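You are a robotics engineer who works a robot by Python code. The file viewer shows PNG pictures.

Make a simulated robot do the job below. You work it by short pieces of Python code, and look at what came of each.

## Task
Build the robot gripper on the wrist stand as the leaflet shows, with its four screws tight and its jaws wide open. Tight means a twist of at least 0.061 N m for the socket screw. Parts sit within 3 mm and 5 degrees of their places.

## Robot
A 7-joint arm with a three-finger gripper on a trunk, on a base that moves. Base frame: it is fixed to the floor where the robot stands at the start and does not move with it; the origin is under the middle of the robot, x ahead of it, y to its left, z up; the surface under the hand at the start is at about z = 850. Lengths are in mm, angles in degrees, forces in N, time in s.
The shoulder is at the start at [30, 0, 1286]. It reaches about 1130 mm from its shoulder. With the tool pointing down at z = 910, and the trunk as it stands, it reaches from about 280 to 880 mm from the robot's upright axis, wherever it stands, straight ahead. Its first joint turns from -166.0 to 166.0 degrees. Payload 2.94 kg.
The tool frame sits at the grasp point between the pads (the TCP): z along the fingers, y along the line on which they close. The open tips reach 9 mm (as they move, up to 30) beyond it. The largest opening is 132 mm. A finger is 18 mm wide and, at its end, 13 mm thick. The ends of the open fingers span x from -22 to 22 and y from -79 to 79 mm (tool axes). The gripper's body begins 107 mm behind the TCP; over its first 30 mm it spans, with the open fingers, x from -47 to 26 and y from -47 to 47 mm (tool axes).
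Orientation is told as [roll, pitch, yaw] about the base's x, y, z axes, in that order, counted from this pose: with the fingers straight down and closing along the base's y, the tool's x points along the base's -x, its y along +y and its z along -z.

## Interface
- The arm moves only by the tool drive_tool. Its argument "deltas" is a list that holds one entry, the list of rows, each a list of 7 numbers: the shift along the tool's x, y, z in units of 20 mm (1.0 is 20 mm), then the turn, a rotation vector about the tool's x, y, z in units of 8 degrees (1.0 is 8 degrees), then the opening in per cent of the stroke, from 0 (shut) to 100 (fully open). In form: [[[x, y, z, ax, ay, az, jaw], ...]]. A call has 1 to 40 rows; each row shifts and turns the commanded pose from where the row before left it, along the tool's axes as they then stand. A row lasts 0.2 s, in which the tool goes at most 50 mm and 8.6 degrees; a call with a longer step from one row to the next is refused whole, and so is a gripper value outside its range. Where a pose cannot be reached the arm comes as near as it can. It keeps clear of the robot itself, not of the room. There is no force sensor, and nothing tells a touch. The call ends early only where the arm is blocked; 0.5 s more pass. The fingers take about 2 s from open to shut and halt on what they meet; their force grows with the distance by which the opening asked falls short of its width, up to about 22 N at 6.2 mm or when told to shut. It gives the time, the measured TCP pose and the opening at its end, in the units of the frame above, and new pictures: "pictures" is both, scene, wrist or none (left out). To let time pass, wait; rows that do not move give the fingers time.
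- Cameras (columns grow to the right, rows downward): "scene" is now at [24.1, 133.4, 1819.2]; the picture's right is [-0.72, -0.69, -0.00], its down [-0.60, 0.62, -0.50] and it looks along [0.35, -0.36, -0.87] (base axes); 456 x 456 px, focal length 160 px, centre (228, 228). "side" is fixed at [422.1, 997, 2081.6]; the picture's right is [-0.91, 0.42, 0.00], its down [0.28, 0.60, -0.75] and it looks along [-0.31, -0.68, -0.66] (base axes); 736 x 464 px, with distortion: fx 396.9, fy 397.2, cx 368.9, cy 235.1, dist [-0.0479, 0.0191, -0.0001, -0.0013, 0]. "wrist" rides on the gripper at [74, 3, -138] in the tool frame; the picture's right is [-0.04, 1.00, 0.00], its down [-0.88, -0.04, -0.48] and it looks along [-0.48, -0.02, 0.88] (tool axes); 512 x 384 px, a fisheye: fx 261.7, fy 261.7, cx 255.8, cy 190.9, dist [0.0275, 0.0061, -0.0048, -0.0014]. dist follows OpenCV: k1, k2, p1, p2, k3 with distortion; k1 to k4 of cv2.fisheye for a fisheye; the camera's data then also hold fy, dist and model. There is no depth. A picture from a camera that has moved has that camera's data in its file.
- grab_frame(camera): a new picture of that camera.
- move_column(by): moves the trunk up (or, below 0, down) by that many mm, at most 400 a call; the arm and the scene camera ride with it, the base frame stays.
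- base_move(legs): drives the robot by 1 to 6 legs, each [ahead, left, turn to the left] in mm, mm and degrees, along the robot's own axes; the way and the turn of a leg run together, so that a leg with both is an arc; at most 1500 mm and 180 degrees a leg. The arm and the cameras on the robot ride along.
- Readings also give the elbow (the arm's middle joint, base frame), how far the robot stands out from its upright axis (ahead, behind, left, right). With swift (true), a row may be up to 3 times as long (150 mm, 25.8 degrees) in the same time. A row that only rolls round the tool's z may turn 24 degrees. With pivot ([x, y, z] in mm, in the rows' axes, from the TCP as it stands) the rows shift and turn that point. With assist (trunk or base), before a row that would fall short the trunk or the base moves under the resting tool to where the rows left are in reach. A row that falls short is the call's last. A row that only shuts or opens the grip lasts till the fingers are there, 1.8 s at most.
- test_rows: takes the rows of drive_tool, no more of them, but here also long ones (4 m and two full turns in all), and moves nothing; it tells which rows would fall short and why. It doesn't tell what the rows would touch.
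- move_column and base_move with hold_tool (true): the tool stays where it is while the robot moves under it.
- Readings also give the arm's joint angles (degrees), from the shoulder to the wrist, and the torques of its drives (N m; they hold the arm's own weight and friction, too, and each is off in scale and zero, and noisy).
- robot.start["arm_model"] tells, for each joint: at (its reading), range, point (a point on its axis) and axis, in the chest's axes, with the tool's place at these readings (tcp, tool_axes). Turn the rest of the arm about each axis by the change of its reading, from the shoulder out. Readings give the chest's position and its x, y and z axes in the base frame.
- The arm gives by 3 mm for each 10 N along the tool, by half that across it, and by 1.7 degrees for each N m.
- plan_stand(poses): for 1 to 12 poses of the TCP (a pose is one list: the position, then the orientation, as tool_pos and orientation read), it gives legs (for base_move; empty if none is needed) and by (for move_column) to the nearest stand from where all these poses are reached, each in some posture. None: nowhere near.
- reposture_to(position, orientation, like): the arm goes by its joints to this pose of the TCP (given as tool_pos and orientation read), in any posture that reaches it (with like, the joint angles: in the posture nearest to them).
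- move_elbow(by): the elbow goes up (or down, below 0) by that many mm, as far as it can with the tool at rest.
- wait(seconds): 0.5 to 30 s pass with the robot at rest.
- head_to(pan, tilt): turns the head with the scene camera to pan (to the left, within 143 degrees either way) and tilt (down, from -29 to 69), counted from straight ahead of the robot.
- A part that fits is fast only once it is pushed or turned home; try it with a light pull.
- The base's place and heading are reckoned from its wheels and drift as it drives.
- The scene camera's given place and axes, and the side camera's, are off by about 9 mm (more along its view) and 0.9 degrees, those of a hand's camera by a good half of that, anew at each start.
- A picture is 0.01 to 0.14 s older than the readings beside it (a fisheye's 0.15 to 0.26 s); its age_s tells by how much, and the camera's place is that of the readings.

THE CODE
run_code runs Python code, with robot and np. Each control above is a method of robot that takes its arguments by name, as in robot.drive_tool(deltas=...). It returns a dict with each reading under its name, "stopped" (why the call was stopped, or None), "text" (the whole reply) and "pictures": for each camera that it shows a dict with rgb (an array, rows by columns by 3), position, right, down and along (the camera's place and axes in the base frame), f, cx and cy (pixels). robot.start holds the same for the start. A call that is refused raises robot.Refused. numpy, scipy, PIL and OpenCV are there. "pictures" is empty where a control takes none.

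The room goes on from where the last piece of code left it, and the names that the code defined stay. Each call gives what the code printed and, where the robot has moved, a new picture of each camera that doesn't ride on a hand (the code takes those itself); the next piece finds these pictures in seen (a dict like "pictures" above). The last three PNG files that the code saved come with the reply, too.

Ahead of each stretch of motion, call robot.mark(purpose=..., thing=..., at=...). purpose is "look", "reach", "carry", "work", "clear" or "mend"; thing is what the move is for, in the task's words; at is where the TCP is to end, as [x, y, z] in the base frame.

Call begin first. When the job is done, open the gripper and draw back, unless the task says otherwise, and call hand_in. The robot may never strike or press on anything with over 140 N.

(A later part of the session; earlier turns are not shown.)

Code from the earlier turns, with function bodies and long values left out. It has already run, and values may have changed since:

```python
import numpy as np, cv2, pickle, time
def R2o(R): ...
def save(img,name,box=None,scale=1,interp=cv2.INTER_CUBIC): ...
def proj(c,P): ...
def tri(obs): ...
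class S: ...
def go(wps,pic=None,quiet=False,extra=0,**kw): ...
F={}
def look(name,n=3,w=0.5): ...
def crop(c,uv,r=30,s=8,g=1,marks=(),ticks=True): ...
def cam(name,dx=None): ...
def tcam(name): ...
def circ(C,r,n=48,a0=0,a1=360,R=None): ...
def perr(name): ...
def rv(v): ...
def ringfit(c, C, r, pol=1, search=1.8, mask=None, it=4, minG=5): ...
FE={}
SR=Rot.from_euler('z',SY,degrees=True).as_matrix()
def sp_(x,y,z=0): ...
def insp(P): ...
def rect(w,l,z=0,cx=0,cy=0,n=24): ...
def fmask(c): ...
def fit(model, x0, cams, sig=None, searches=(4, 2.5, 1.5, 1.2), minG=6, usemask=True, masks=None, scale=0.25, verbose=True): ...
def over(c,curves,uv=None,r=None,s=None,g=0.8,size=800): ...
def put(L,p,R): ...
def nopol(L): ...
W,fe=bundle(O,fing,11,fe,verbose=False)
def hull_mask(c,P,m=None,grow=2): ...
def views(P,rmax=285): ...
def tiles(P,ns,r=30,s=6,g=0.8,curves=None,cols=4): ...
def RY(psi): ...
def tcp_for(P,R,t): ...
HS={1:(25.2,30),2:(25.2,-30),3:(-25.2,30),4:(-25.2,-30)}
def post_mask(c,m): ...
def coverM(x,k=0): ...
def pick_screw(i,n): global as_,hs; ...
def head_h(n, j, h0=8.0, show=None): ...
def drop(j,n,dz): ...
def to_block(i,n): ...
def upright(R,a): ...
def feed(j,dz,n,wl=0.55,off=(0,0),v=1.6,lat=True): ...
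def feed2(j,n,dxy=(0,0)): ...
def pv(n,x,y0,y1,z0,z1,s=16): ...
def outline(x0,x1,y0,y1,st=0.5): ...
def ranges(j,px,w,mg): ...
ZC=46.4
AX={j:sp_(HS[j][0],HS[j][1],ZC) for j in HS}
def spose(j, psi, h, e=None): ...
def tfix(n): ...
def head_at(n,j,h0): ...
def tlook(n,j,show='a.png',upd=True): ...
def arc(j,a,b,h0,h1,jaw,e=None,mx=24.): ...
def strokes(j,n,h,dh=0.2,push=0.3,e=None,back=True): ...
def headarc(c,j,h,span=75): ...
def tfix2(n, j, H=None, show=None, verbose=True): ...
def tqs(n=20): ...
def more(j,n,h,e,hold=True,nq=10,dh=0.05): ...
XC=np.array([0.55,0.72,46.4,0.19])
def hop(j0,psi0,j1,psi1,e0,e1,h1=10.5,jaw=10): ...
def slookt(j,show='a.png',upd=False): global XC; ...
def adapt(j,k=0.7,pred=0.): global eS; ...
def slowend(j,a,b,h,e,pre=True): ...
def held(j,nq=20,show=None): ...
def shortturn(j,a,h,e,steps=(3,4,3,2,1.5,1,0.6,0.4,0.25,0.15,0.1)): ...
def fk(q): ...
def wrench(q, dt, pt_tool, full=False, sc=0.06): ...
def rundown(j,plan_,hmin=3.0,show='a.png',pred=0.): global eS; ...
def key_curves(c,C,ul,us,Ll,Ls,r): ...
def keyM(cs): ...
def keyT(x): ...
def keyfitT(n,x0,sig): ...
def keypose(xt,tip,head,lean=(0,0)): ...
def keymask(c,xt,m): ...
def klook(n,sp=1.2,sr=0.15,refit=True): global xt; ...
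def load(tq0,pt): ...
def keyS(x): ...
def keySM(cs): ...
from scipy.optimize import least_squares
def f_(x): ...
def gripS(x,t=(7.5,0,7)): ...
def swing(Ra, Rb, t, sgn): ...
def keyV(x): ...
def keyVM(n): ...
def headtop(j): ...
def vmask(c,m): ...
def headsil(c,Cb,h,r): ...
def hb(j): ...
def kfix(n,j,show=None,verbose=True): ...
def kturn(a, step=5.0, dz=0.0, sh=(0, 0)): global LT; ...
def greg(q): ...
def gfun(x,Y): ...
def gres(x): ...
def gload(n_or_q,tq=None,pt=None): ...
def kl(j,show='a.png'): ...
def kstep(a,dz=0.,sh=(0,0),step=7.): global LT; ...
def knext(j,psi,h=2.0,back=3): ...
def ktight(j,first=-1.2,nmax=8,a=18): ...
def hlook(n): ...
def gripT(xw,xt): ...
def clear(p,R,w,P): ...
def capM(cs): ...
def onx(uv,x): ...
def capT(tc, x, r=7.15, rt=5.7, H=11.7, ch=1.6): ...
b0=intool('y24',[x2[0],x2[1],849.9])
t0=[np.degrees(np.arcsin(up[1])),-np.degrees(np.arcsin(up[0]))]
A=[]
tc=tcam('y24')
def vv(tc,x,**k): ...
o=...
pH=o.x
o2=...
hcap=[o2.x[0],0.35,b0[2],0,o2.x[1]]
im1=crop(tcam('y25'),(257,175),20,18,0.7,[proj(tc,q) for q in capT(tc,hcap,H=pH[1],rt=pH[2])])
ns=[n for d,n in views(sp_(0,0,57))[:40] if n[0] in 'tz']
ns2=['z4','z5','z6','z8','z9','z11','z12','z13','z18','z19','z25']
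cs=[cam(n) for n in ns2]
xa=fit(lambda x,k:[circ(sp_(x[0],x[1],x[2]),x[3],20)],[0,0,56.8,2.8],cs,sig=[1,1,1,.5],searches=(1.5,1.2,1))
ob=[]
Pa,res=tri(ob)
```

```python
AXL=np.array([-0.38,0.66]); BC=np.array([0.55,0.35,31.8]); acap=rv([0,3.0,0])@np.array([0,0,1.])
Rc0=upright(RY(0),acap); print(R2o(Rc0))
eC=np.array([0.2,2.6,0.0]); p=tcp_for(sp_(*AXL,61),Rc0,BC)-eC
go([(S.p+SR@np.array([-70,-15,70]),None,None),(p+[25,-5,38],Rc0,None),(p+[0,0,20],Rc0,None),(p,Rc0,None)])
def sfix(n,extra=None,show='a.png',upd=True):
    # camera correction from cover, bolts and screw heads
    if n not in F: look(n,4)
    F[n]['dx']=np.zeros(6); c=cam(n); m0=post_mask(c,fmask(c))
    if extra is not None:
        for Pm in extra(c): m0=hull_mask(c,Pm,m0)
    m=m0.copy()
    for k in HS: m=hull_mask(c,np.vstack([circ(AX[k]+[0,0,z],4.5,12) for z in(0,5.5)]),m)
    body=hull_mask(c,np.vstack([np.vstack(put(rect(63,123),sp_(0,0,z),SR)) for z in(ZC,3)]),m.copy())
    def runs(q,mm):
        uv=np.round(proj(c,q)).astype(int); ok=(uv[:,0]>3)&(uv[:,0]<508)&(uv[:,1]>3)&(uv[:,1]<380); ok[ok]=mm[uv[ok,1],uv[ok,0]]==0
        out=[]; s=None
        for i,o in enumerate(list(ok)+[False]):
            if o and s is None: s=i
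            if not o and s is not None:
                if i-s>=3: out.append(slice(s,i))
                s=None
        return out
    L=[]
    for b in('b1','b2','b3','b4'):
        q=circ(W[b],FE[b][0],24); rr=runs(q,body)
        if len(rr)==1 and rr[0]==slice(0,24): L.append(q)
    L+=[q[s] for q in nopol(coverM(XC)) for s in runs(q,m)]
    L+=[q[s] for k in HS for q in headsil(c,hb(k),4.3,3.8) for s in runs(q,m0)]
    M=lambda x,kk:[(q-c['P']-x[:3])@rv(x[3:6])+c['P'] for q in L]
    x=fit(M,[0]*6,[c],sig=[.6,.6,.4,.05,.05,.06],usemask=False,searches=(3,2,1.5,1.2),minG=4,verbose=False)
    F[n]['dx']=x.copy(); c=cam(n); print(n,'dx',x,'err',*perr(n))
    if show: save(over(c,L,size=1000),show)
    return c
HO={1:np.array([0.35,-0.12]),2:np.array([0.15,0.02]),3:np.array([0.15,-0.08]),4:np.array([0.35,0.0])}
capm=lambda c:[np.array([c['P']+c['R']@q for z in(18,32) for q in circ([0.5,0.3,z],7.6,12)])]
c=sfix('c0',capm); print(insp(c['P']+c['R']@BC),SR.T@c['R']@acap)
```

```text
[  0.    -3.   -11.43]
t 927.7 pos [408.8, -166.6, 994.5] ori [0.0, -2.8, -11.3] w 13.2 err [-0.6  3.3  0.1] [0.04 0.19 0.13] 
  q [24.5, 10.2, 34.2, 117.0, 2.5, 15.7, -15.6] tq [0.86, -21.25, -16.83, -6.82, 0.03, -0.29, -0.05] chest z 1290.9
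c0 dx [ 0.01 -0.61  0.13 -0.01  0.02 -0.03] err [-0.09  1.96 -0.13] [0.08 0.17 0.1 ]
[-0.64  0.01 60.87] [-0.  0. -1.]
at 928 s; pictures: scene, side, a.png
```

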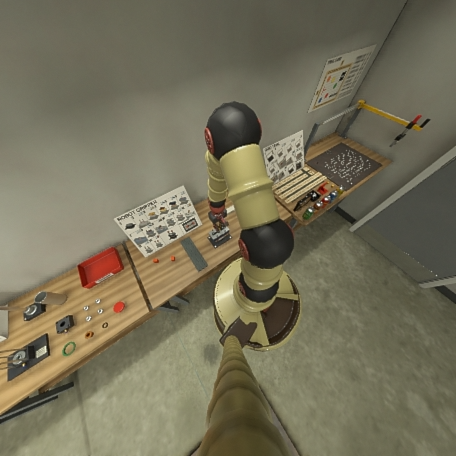

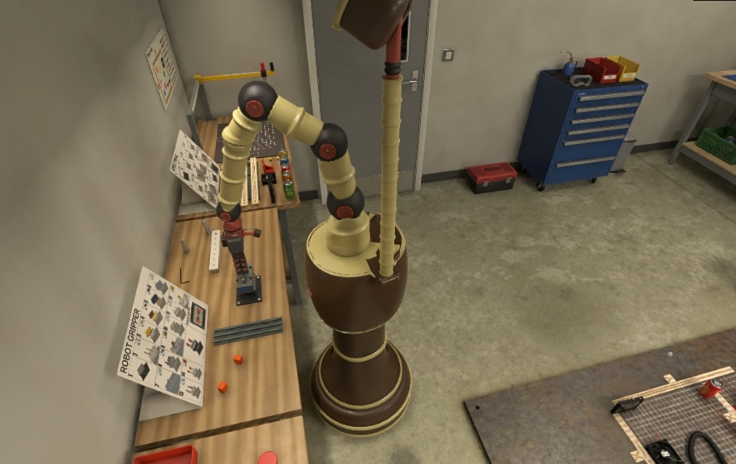

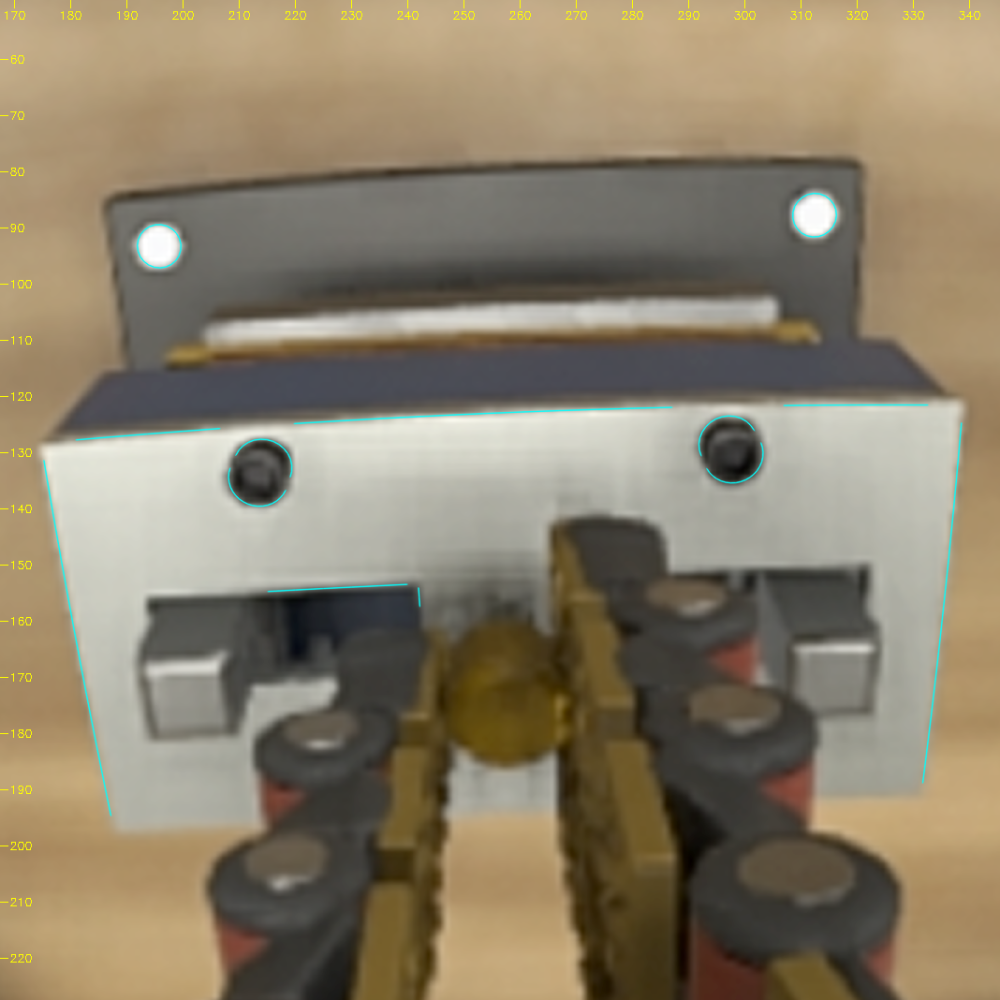

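```python
def ld(pt): return gload(S.last['joint angles'],S.last['joint torques'],pt)
f0=gload('c0',pt=BC); print(f0)
p=S.p+SR@np.array([0.26,0.65,0])
go([(p+[0,0,-3],None,None),(p+[0,0,-7.5],None,None)],v=2,acc=2,blend=1); print(ld(BC))
c=sfix('c1',capm); print(insp(c['P']+c['R']@BC),gload('c1',pt=BC))
```

```text
[-0.45 -0.19  0.98  0.  ]
t 929.3 pos [410.6, -167.1, 986.4] ori [0.0, -2.8, -11.3] w 13.2 err [ 0.8  2.3 -0.5] [0.04 0.19 0.13] 
  q [24.3, 11.1, 34.6, 116.4, 2.5, 14.9, -15.4] tq [-0.4, -21.72, -15.92, -6.91, 0.14, -0.22, -0.04] chest z 1290.9
[-1.01 -1.56  0.35 -0.01]
c1 dx [ 0.89 -0.4   0.29 -0.03  0.03 -0.  ] err [ 0.89  2.58 -0.1 ] [0.08 0.23 0.08]
[ 0.43  1.45 53.39] [0.4  1.12 0.09 0.07]
at 930 s; pictures: scene, side, a.png
```

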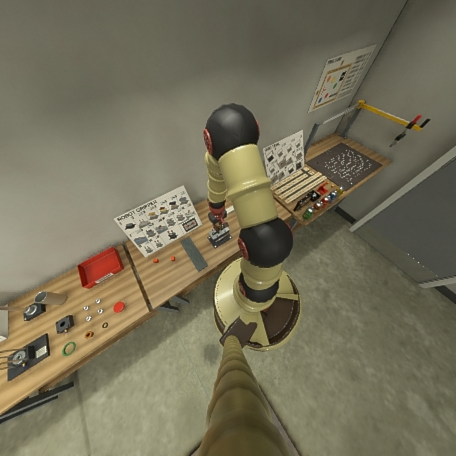

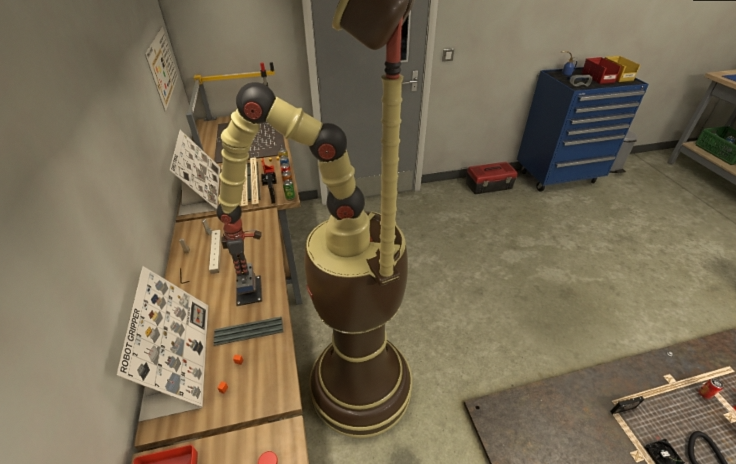

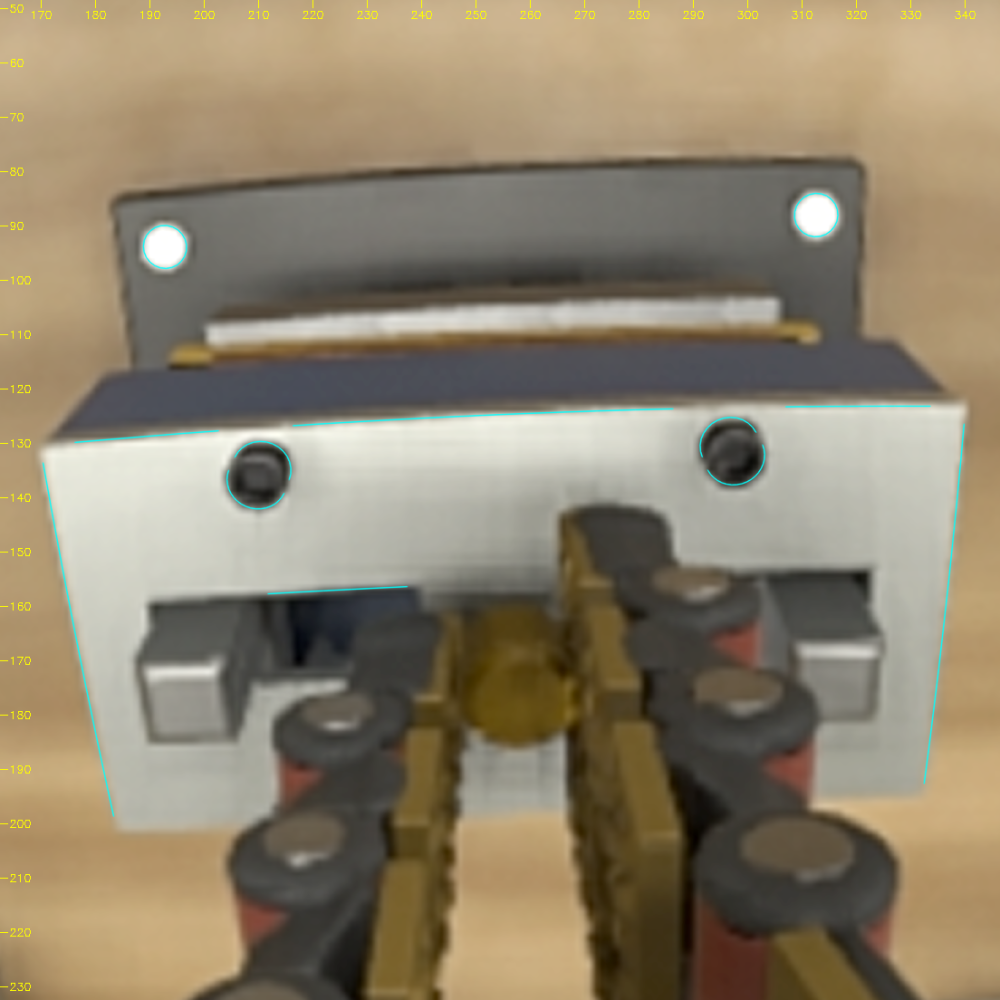

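```python
robot.mark(purpose='work',thing='yellow cap',at=list(S.p-[0,0,7]))
z=53.4
for i,dz in enumerate((2.5,2,2,2)):
    go([(S.p+(SR@np.array([-0.6,-0.6,0]) if i==0 else 0)+np.array([0,0,-dz]),None,None)],v=1.3,acc=1.3,quiet=True); z-=dz
    f=ld(BC); print(z,f,S.mp-S.p,S.w)
    if f[2]>7 or np.linalg.norm(f[:2])>5: break
c=sfix('c2',capm); print(insp(c['P']+c['R']@BC),gload('c2',pt=BC))
save(np.hstack([crop(tcam(n),(257,175),20,12,0.7) for n in('c0','c1','c2')]),'b.png')
```

```text
50.9 [-0.18  0.89  1.98 -0.05] [1.74 2.63 0.33] 13.2
48.9 [0.2  1.36 2.17 0.03] [ 0.24  1.73 -0.97] 13.2
46.9 [ 0.25 -0.49  3.11 -0.02] [-0.36  2.43  1.83] 13.2
44.9 [-0.27  0.7   8.62  0.04] [-0.36  2.43  3.83] 13.2
c2 dx [-0.15 -0.33 -0.65  0.04  0.03  0.  ] err [0.21 2.22 2.24] [0.05 0.06 0.11]
[-0.67  0.36 47.24] [1.12 2.33 6.6  0.02]
at 934 s; pictures: scene, side, a.png, b.png
```

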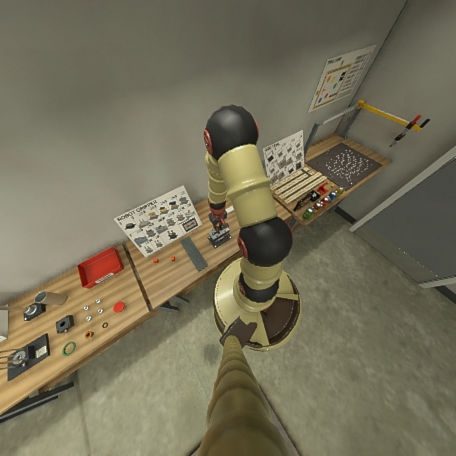

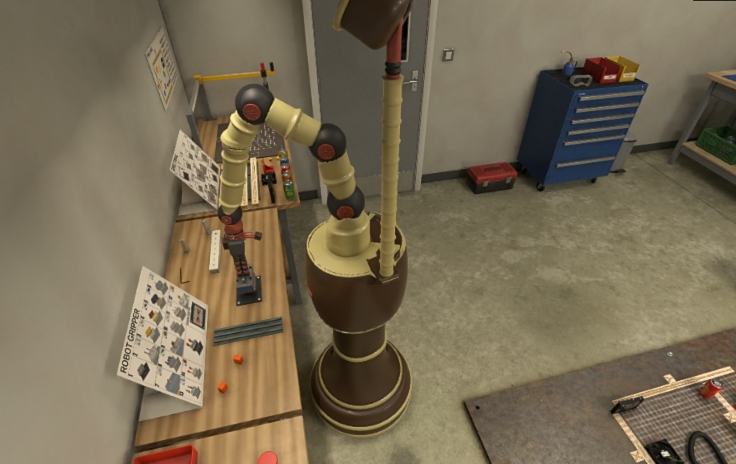

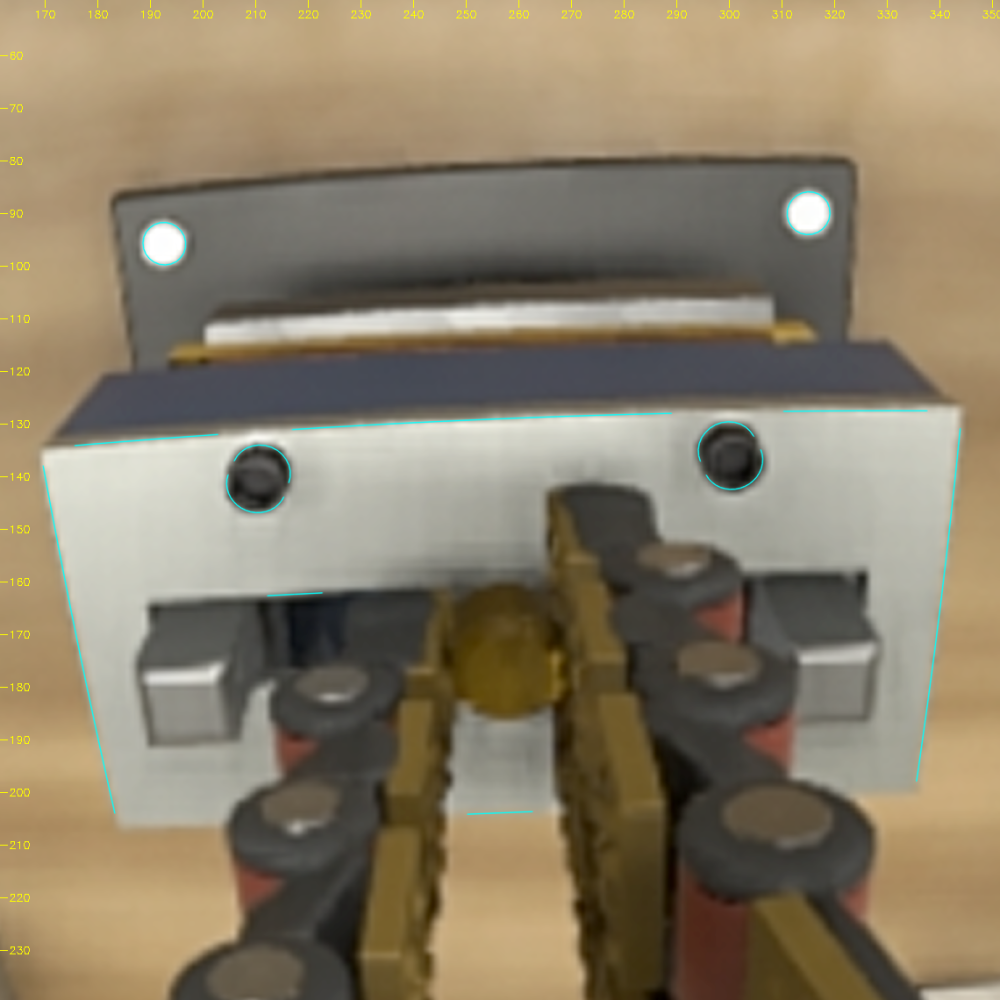

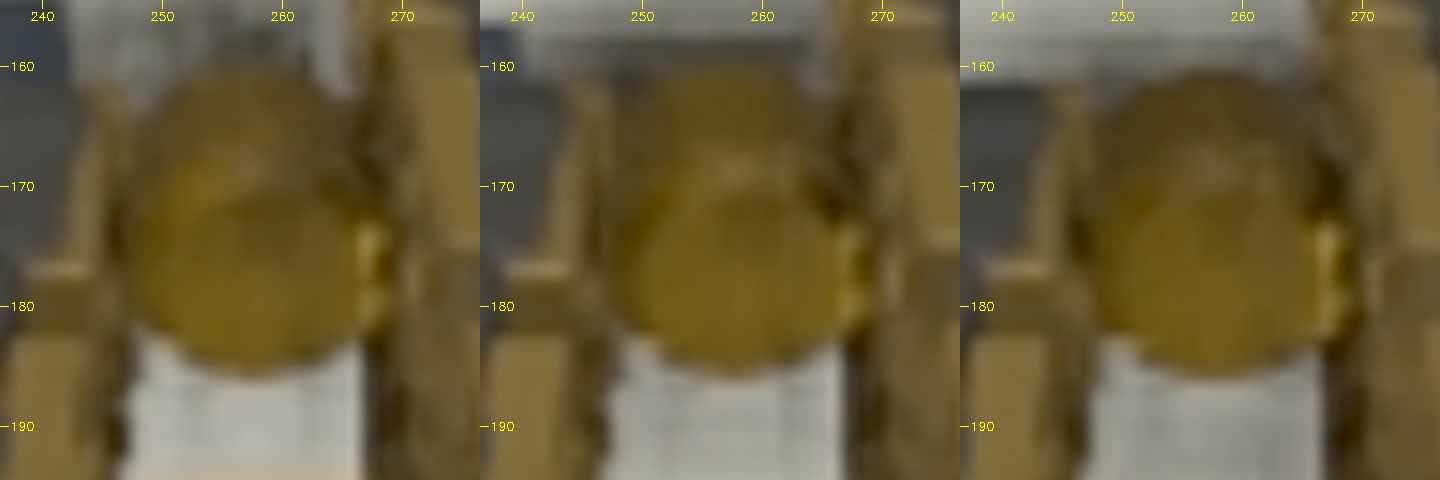

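```python
for i,dz in enumerate((2,2)):
    go([(S.p+np.array([0,0,-dz]),None,None)],v=1.3,acc=1.3,quiet=True); z-=dz
    f=ld(BC); print(z,f,S.mp-S.p,S.w)
c=sfix('c3',capm); print(insp(c['P']+c['R']@BC),gload('c3',pt=BC))
save(np.hstack([crop(tcam(n),(257,175),20,12,0.7) for n in('c1','c2','c3')]),'b.png')
```

```text
42.9 [-0.86  1.63 13.5   0.02] [-0.26  2.33  5.63] 13.2
40.9 [-0.5   0.68 14.93 -0.03] [-0.26  2.33  7.53] 13.2
c3 dx [-0.03  0.01 -0.52  0.04  0.03 -0.01] err [0.21 2.13 6.04] [-0.02 -0.11  0.02]
[-0.56  0.25 47.05] [-0.38  0.24 13.42  0.03]
at 935 s; pictures: scene, side, a.png, b.png
```

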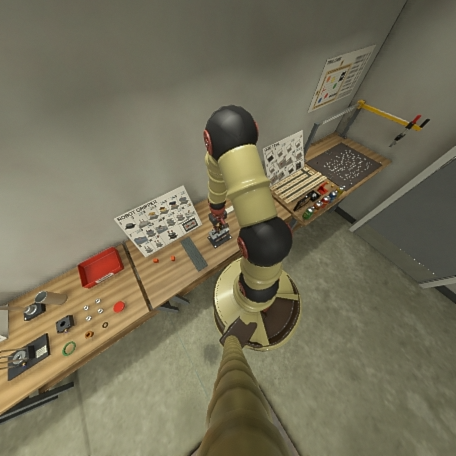

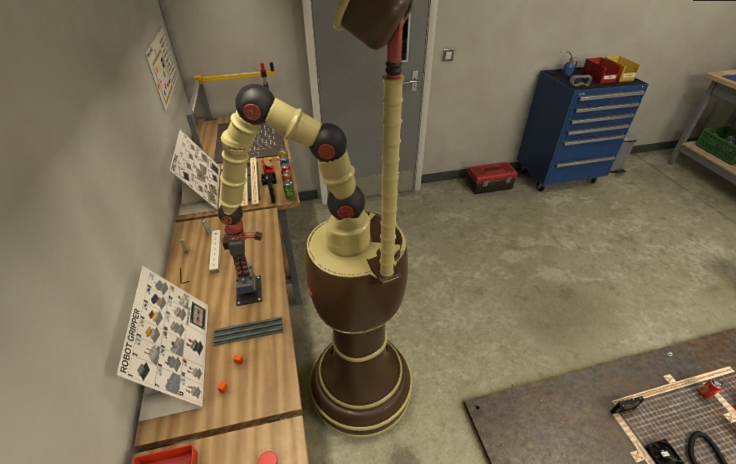

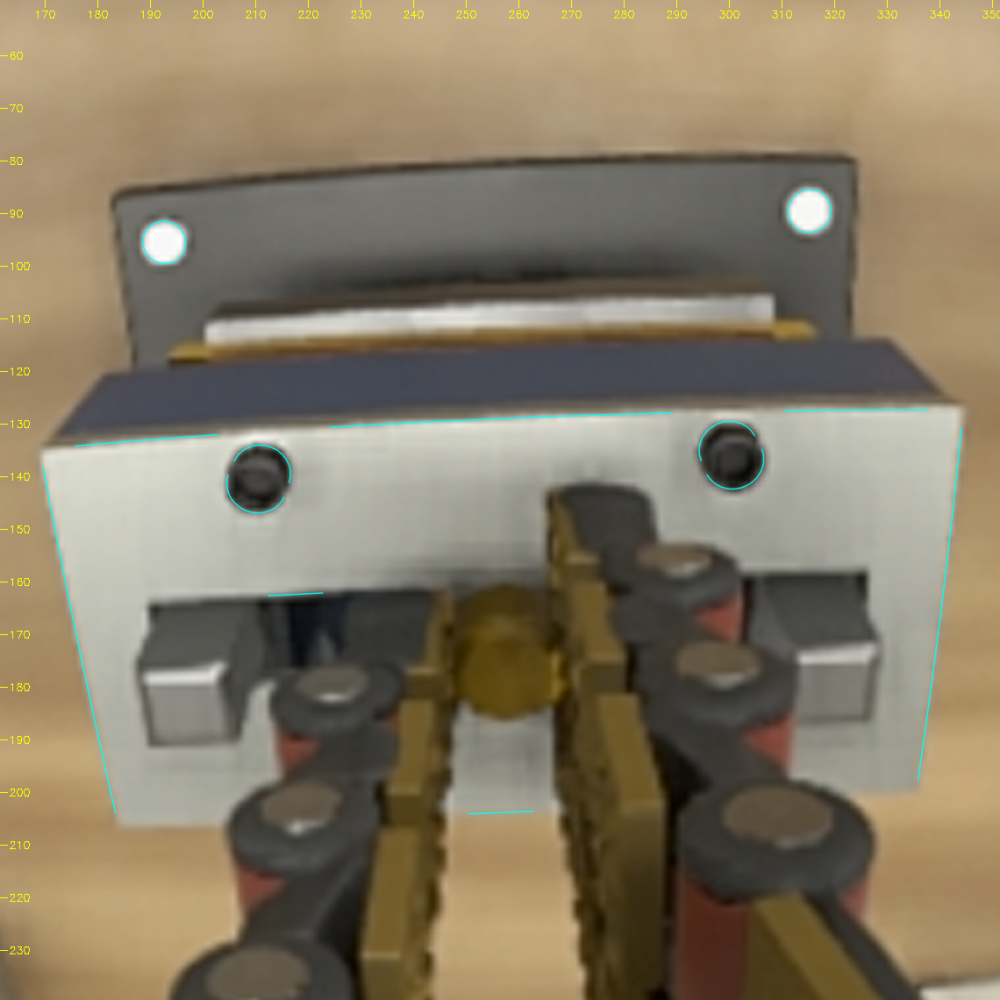

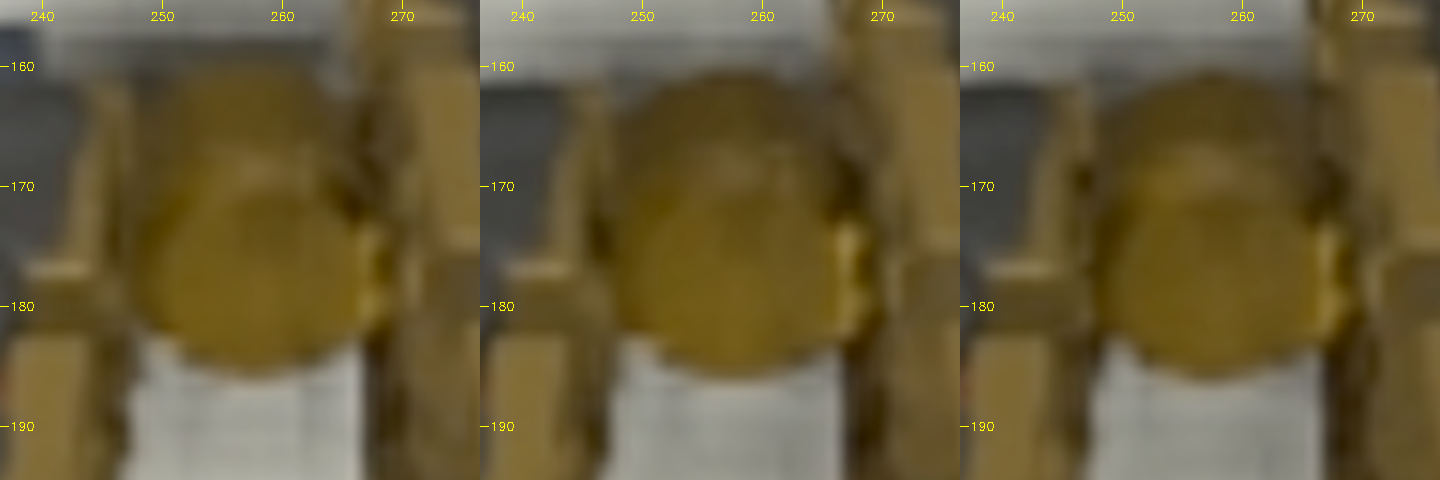

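```python
go([(S.p+np.array([0,0,7.9]),None,None)],v=2.5,acc=2,quiet=True); z+=7.9; print(z,ld(BC),S.mp-S.p)
c=sfix('c4',capm); print(insp(c['P']+c['R']@BC),gload('c4',pt=BC))
save(np.hstack([crop(tcam(n),(257,165),45,5,0.7) for n in('c2','c3','c4')]),'b.png')
```

```text
48.8 [ 1.81  2.63  0.35 -0.08] [-0.26  2.23  0.23]
c4 dx [ 0.06 -0.63 -0.84  0.01  0.01 -0.06] err [ 0.01  2.14 -1.19] [ 0.13 -0.08  0.09]
[-0.78  0.3  47.71] [ 1.3   0.23 -0.87 -0.06]
at 937 s; pictures: scene, side, a.png, b.png
```

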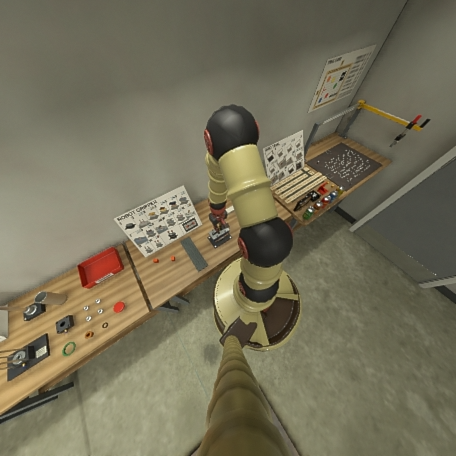

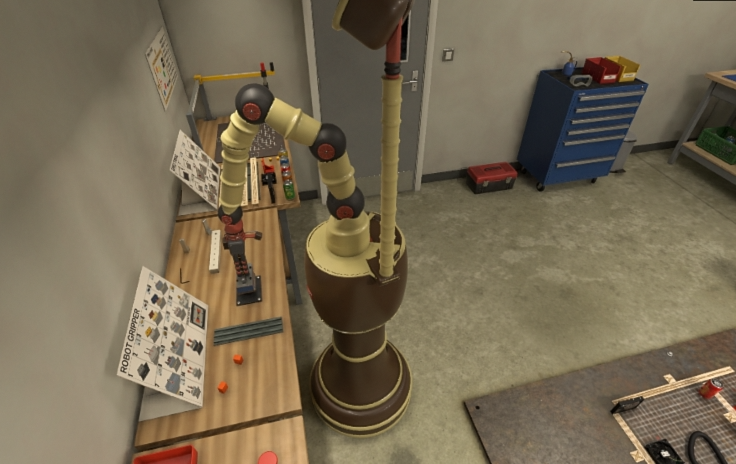

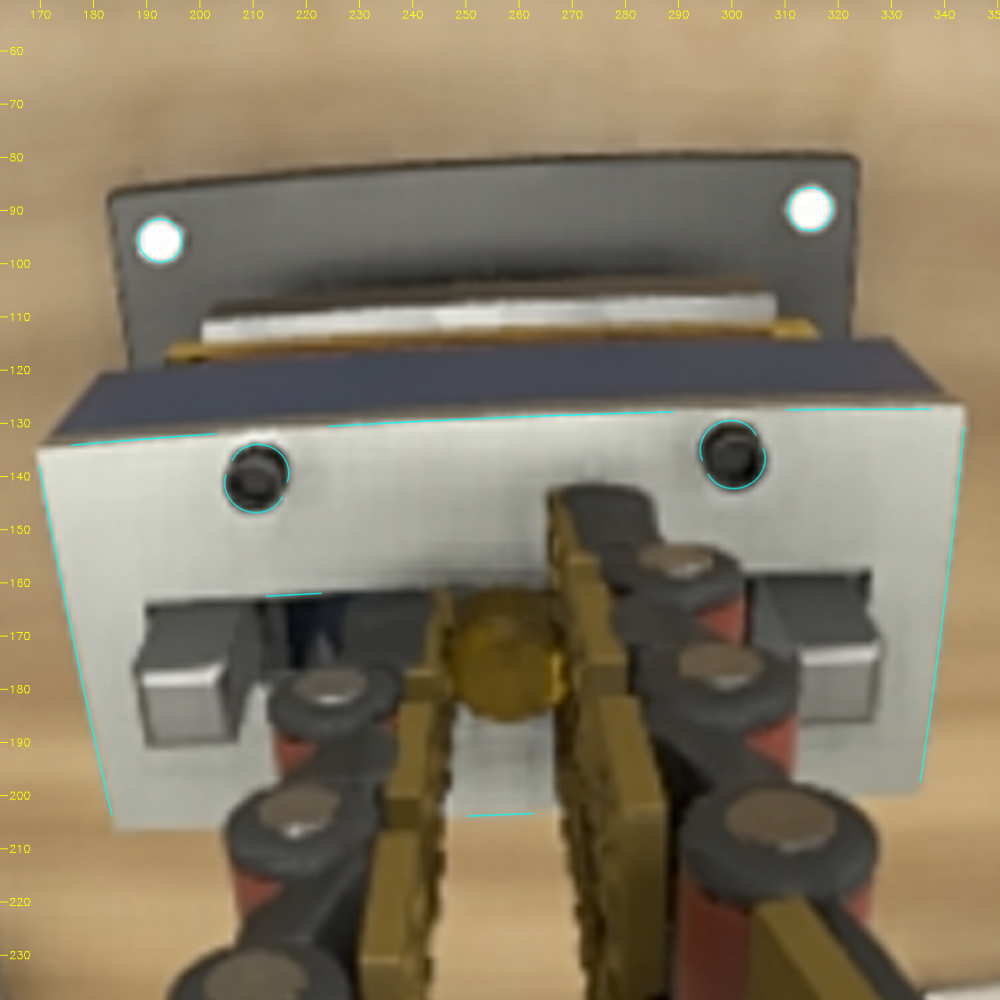

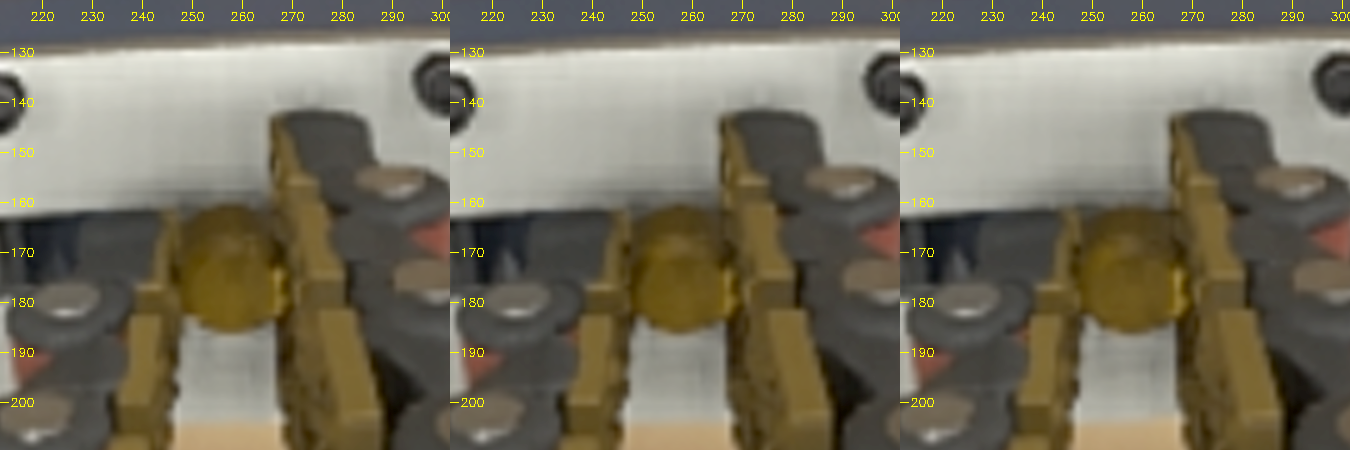

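```python
go([(S.p+np.array([0,0,1.6]),None,None)],v=1,acc=1,quiet=True); z+=1.6; print(z,ld(BC),S.mp-S.p)
c=sfix('c5',capm); print(insp(c['P']+c['R']@BC),gload('c5',pt=BC))
save(np.hstack([crop(tcam(n),(257,165),45,5,0.7) for n in('c3','c4','c5')]),'b.png')
```

```text
50.4 [ 1.63  0.91 -4.41  0.01] [-0.56  0.93 -1.47]
c5 dx [-0.29  0.96 -0.18  0.01  0.05 -0.03] err [-0.16  2.17 -1.78] [ 0.11 -0.1   0.08]
[-0.94  0.29 48.72] [ 2.48  2.14 -4.26  0.07]
at 938 s; pictures: scene, side, a.png, b.png
```

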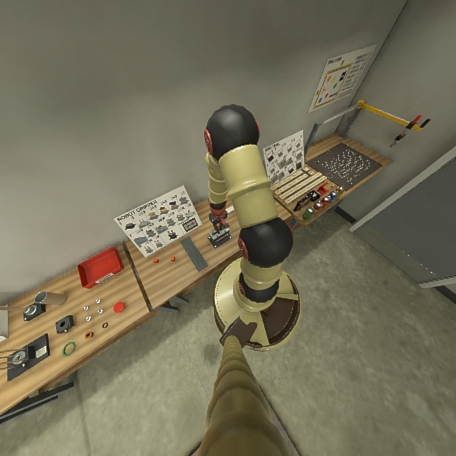

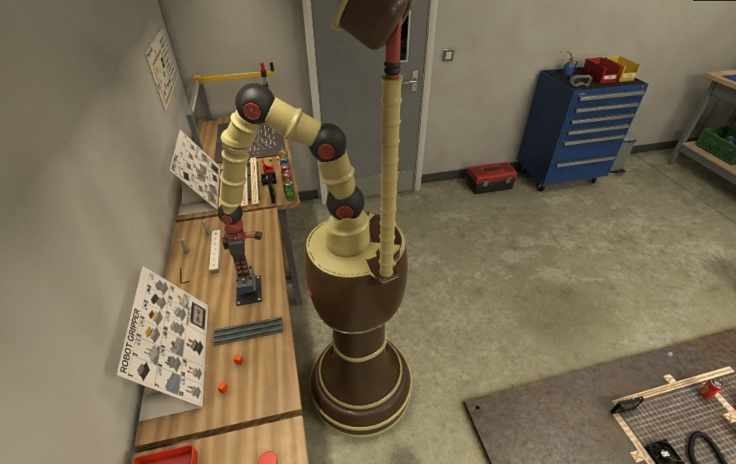

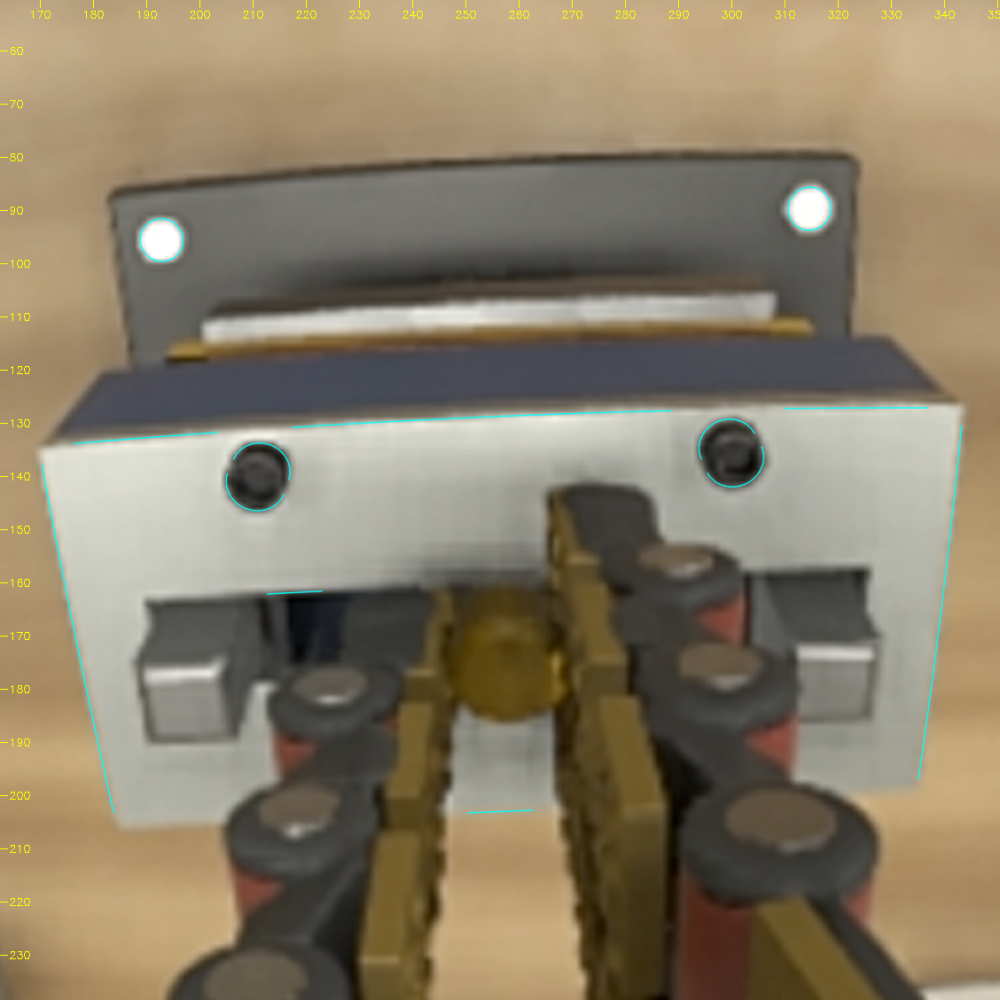

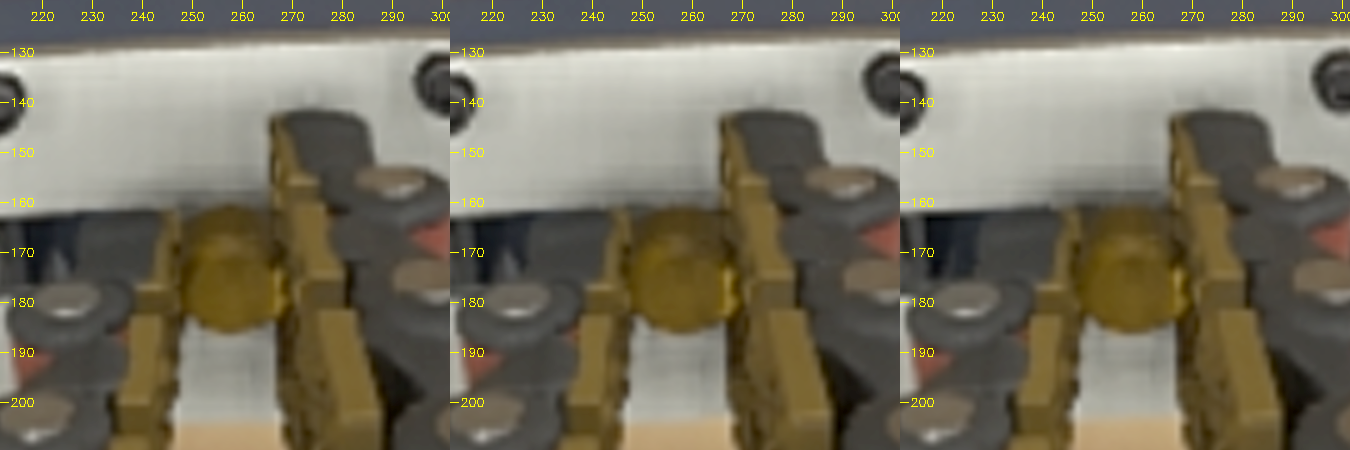

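```python
go([(S.p+SR@np.array([0.3,0.2,0])+np.array([0,0,-11.5]),None,None)],v=2.5,acc=2,quiet=True); z-=11.5; print(z,ld(BC),S.mp-S.p,S.w)
c=sfix('c6',capm); print(insp(c['P']+c['R']@BC),gload('c6',pt=BC))
save(np.hstack([crop(tcam(n),(257,175),20,12,0.7) for n in('c3','c5','c6')]),'b.png')
```

```text
38.9 [-2.48  1.78 19.47 -0.03] [0.71 1.09 7.53] 13.2
c6 dx [-0.21 -0.28  0.61  0.04 -0.   -0.02] err [0.51 1.77 7.67] [ 0.06  0.05 -0.04]
[ 0.01  0.18 46.67] [-4.14  1.1  22.96 -0.09]
at 940 s; pictures: scene, side, a.png, b.png
```

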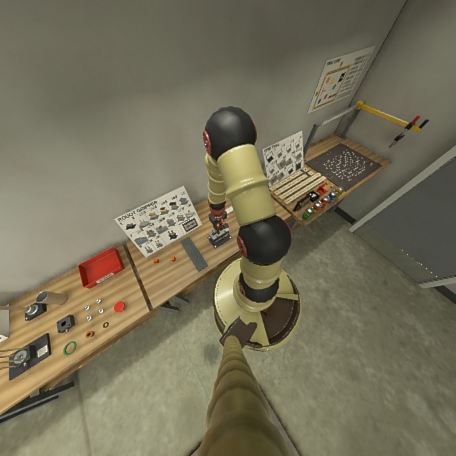

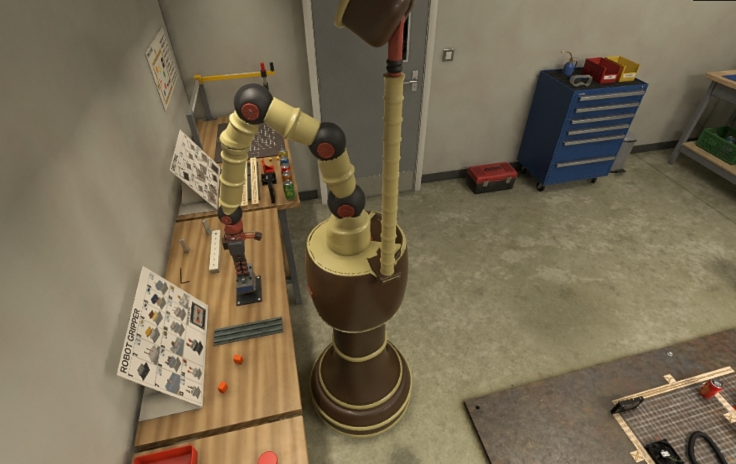

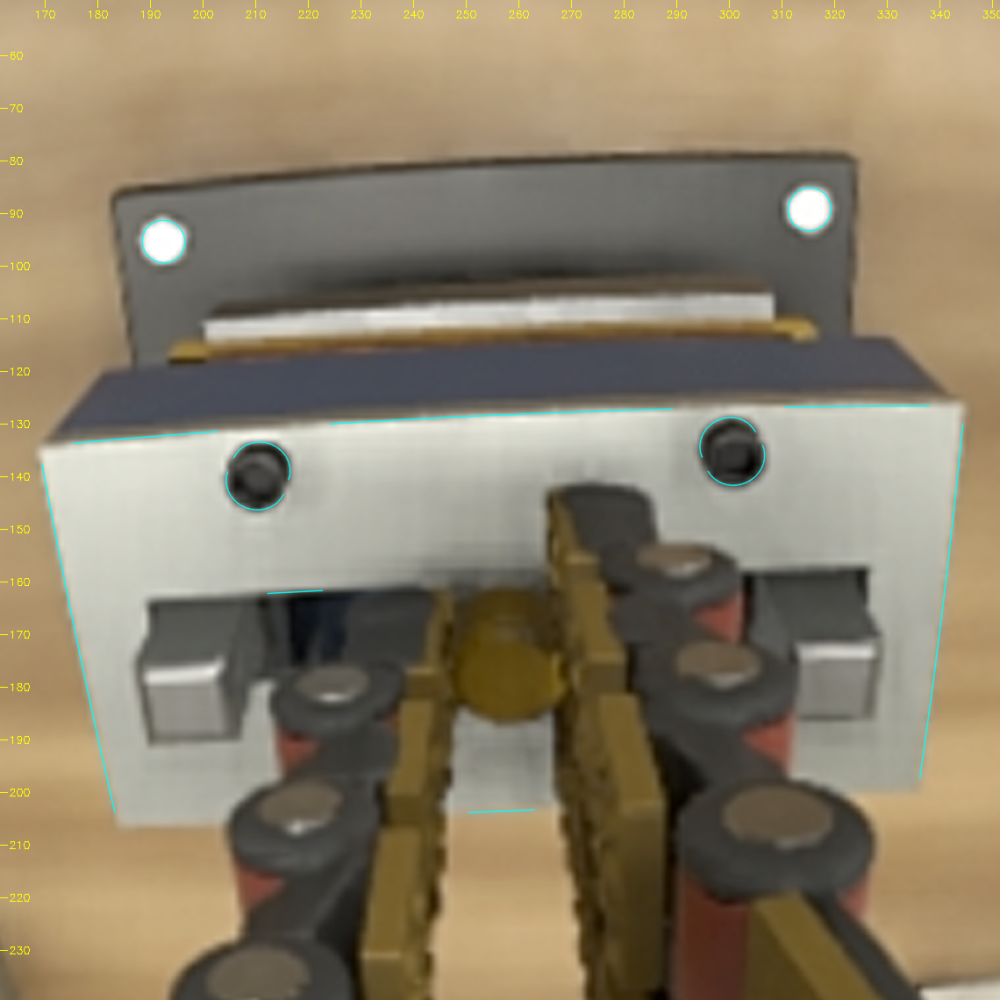

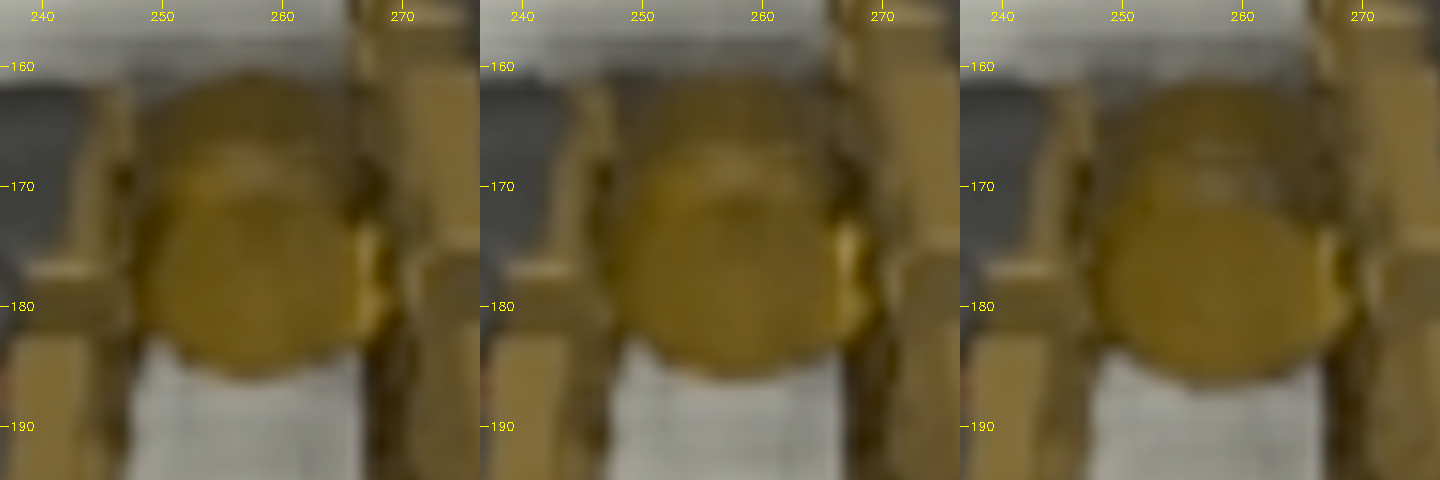

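```python
FA=np.array([612,-522,885.]); FB=np.array([507,-613.7,885.])
va=views(FA); vb=views(FB); print(va[:24]); print(vb[:24])
na=['y21','y12','y13','y14','y17','y15','y18','y11','y20','k4a','m3','p1a']
na=[n for n in na if n in F]
save(tiles(FA,na,r=42,s=4,g=0.8),'a.png')
nb=[n for d,n in vb[:12]]
save(tiles(FB,nb,r=42,s=4,g=0.8),'b.png')
```

```text
[(230, 'sb'), (231, 'sc'), (249, 'sa'), (253, 'p1b'), (254, 'p1c'), (254, 'y0'), (259, 'y13'), (260, 'y3'), (262, 'y16'), (270, 'y15'), (282, 'y21'), (287, 'y14'), (289, 'y4'), (292, 'p1a'), (293, 'k2b'), (295, 'y12'), (299, 'y17'), (309, 'k1b'), (315, 'k1a'), (331, 'y10'), (334, 'y6'), (334, 'y7'), (334, 'y7b'), (334, 'y9')]
[(138, 'sb'), (139, 'sc'), (167, 'sa'), (208, 'xb'), (213, 'p2b'), (228, 'p1b'), (229, 'p1c'), (230, 'p2a'), (266, 'k4b'), (270, 'k4a'), (270, 'p1a'), (287, 'k3b'), (293, 'k3a'), (311, 'k2b'), (319, 'k2a'), (324, 'y20'), (338, 'k1b'), (344, 'k1a'), (507, 'k1f'), (507, 'k1j'), (508, 'k1g'), (508, 'k1h'), (508, 'k1i'), (508, 'k1k')]
at 940 s; pictures: a.png, b.png
```

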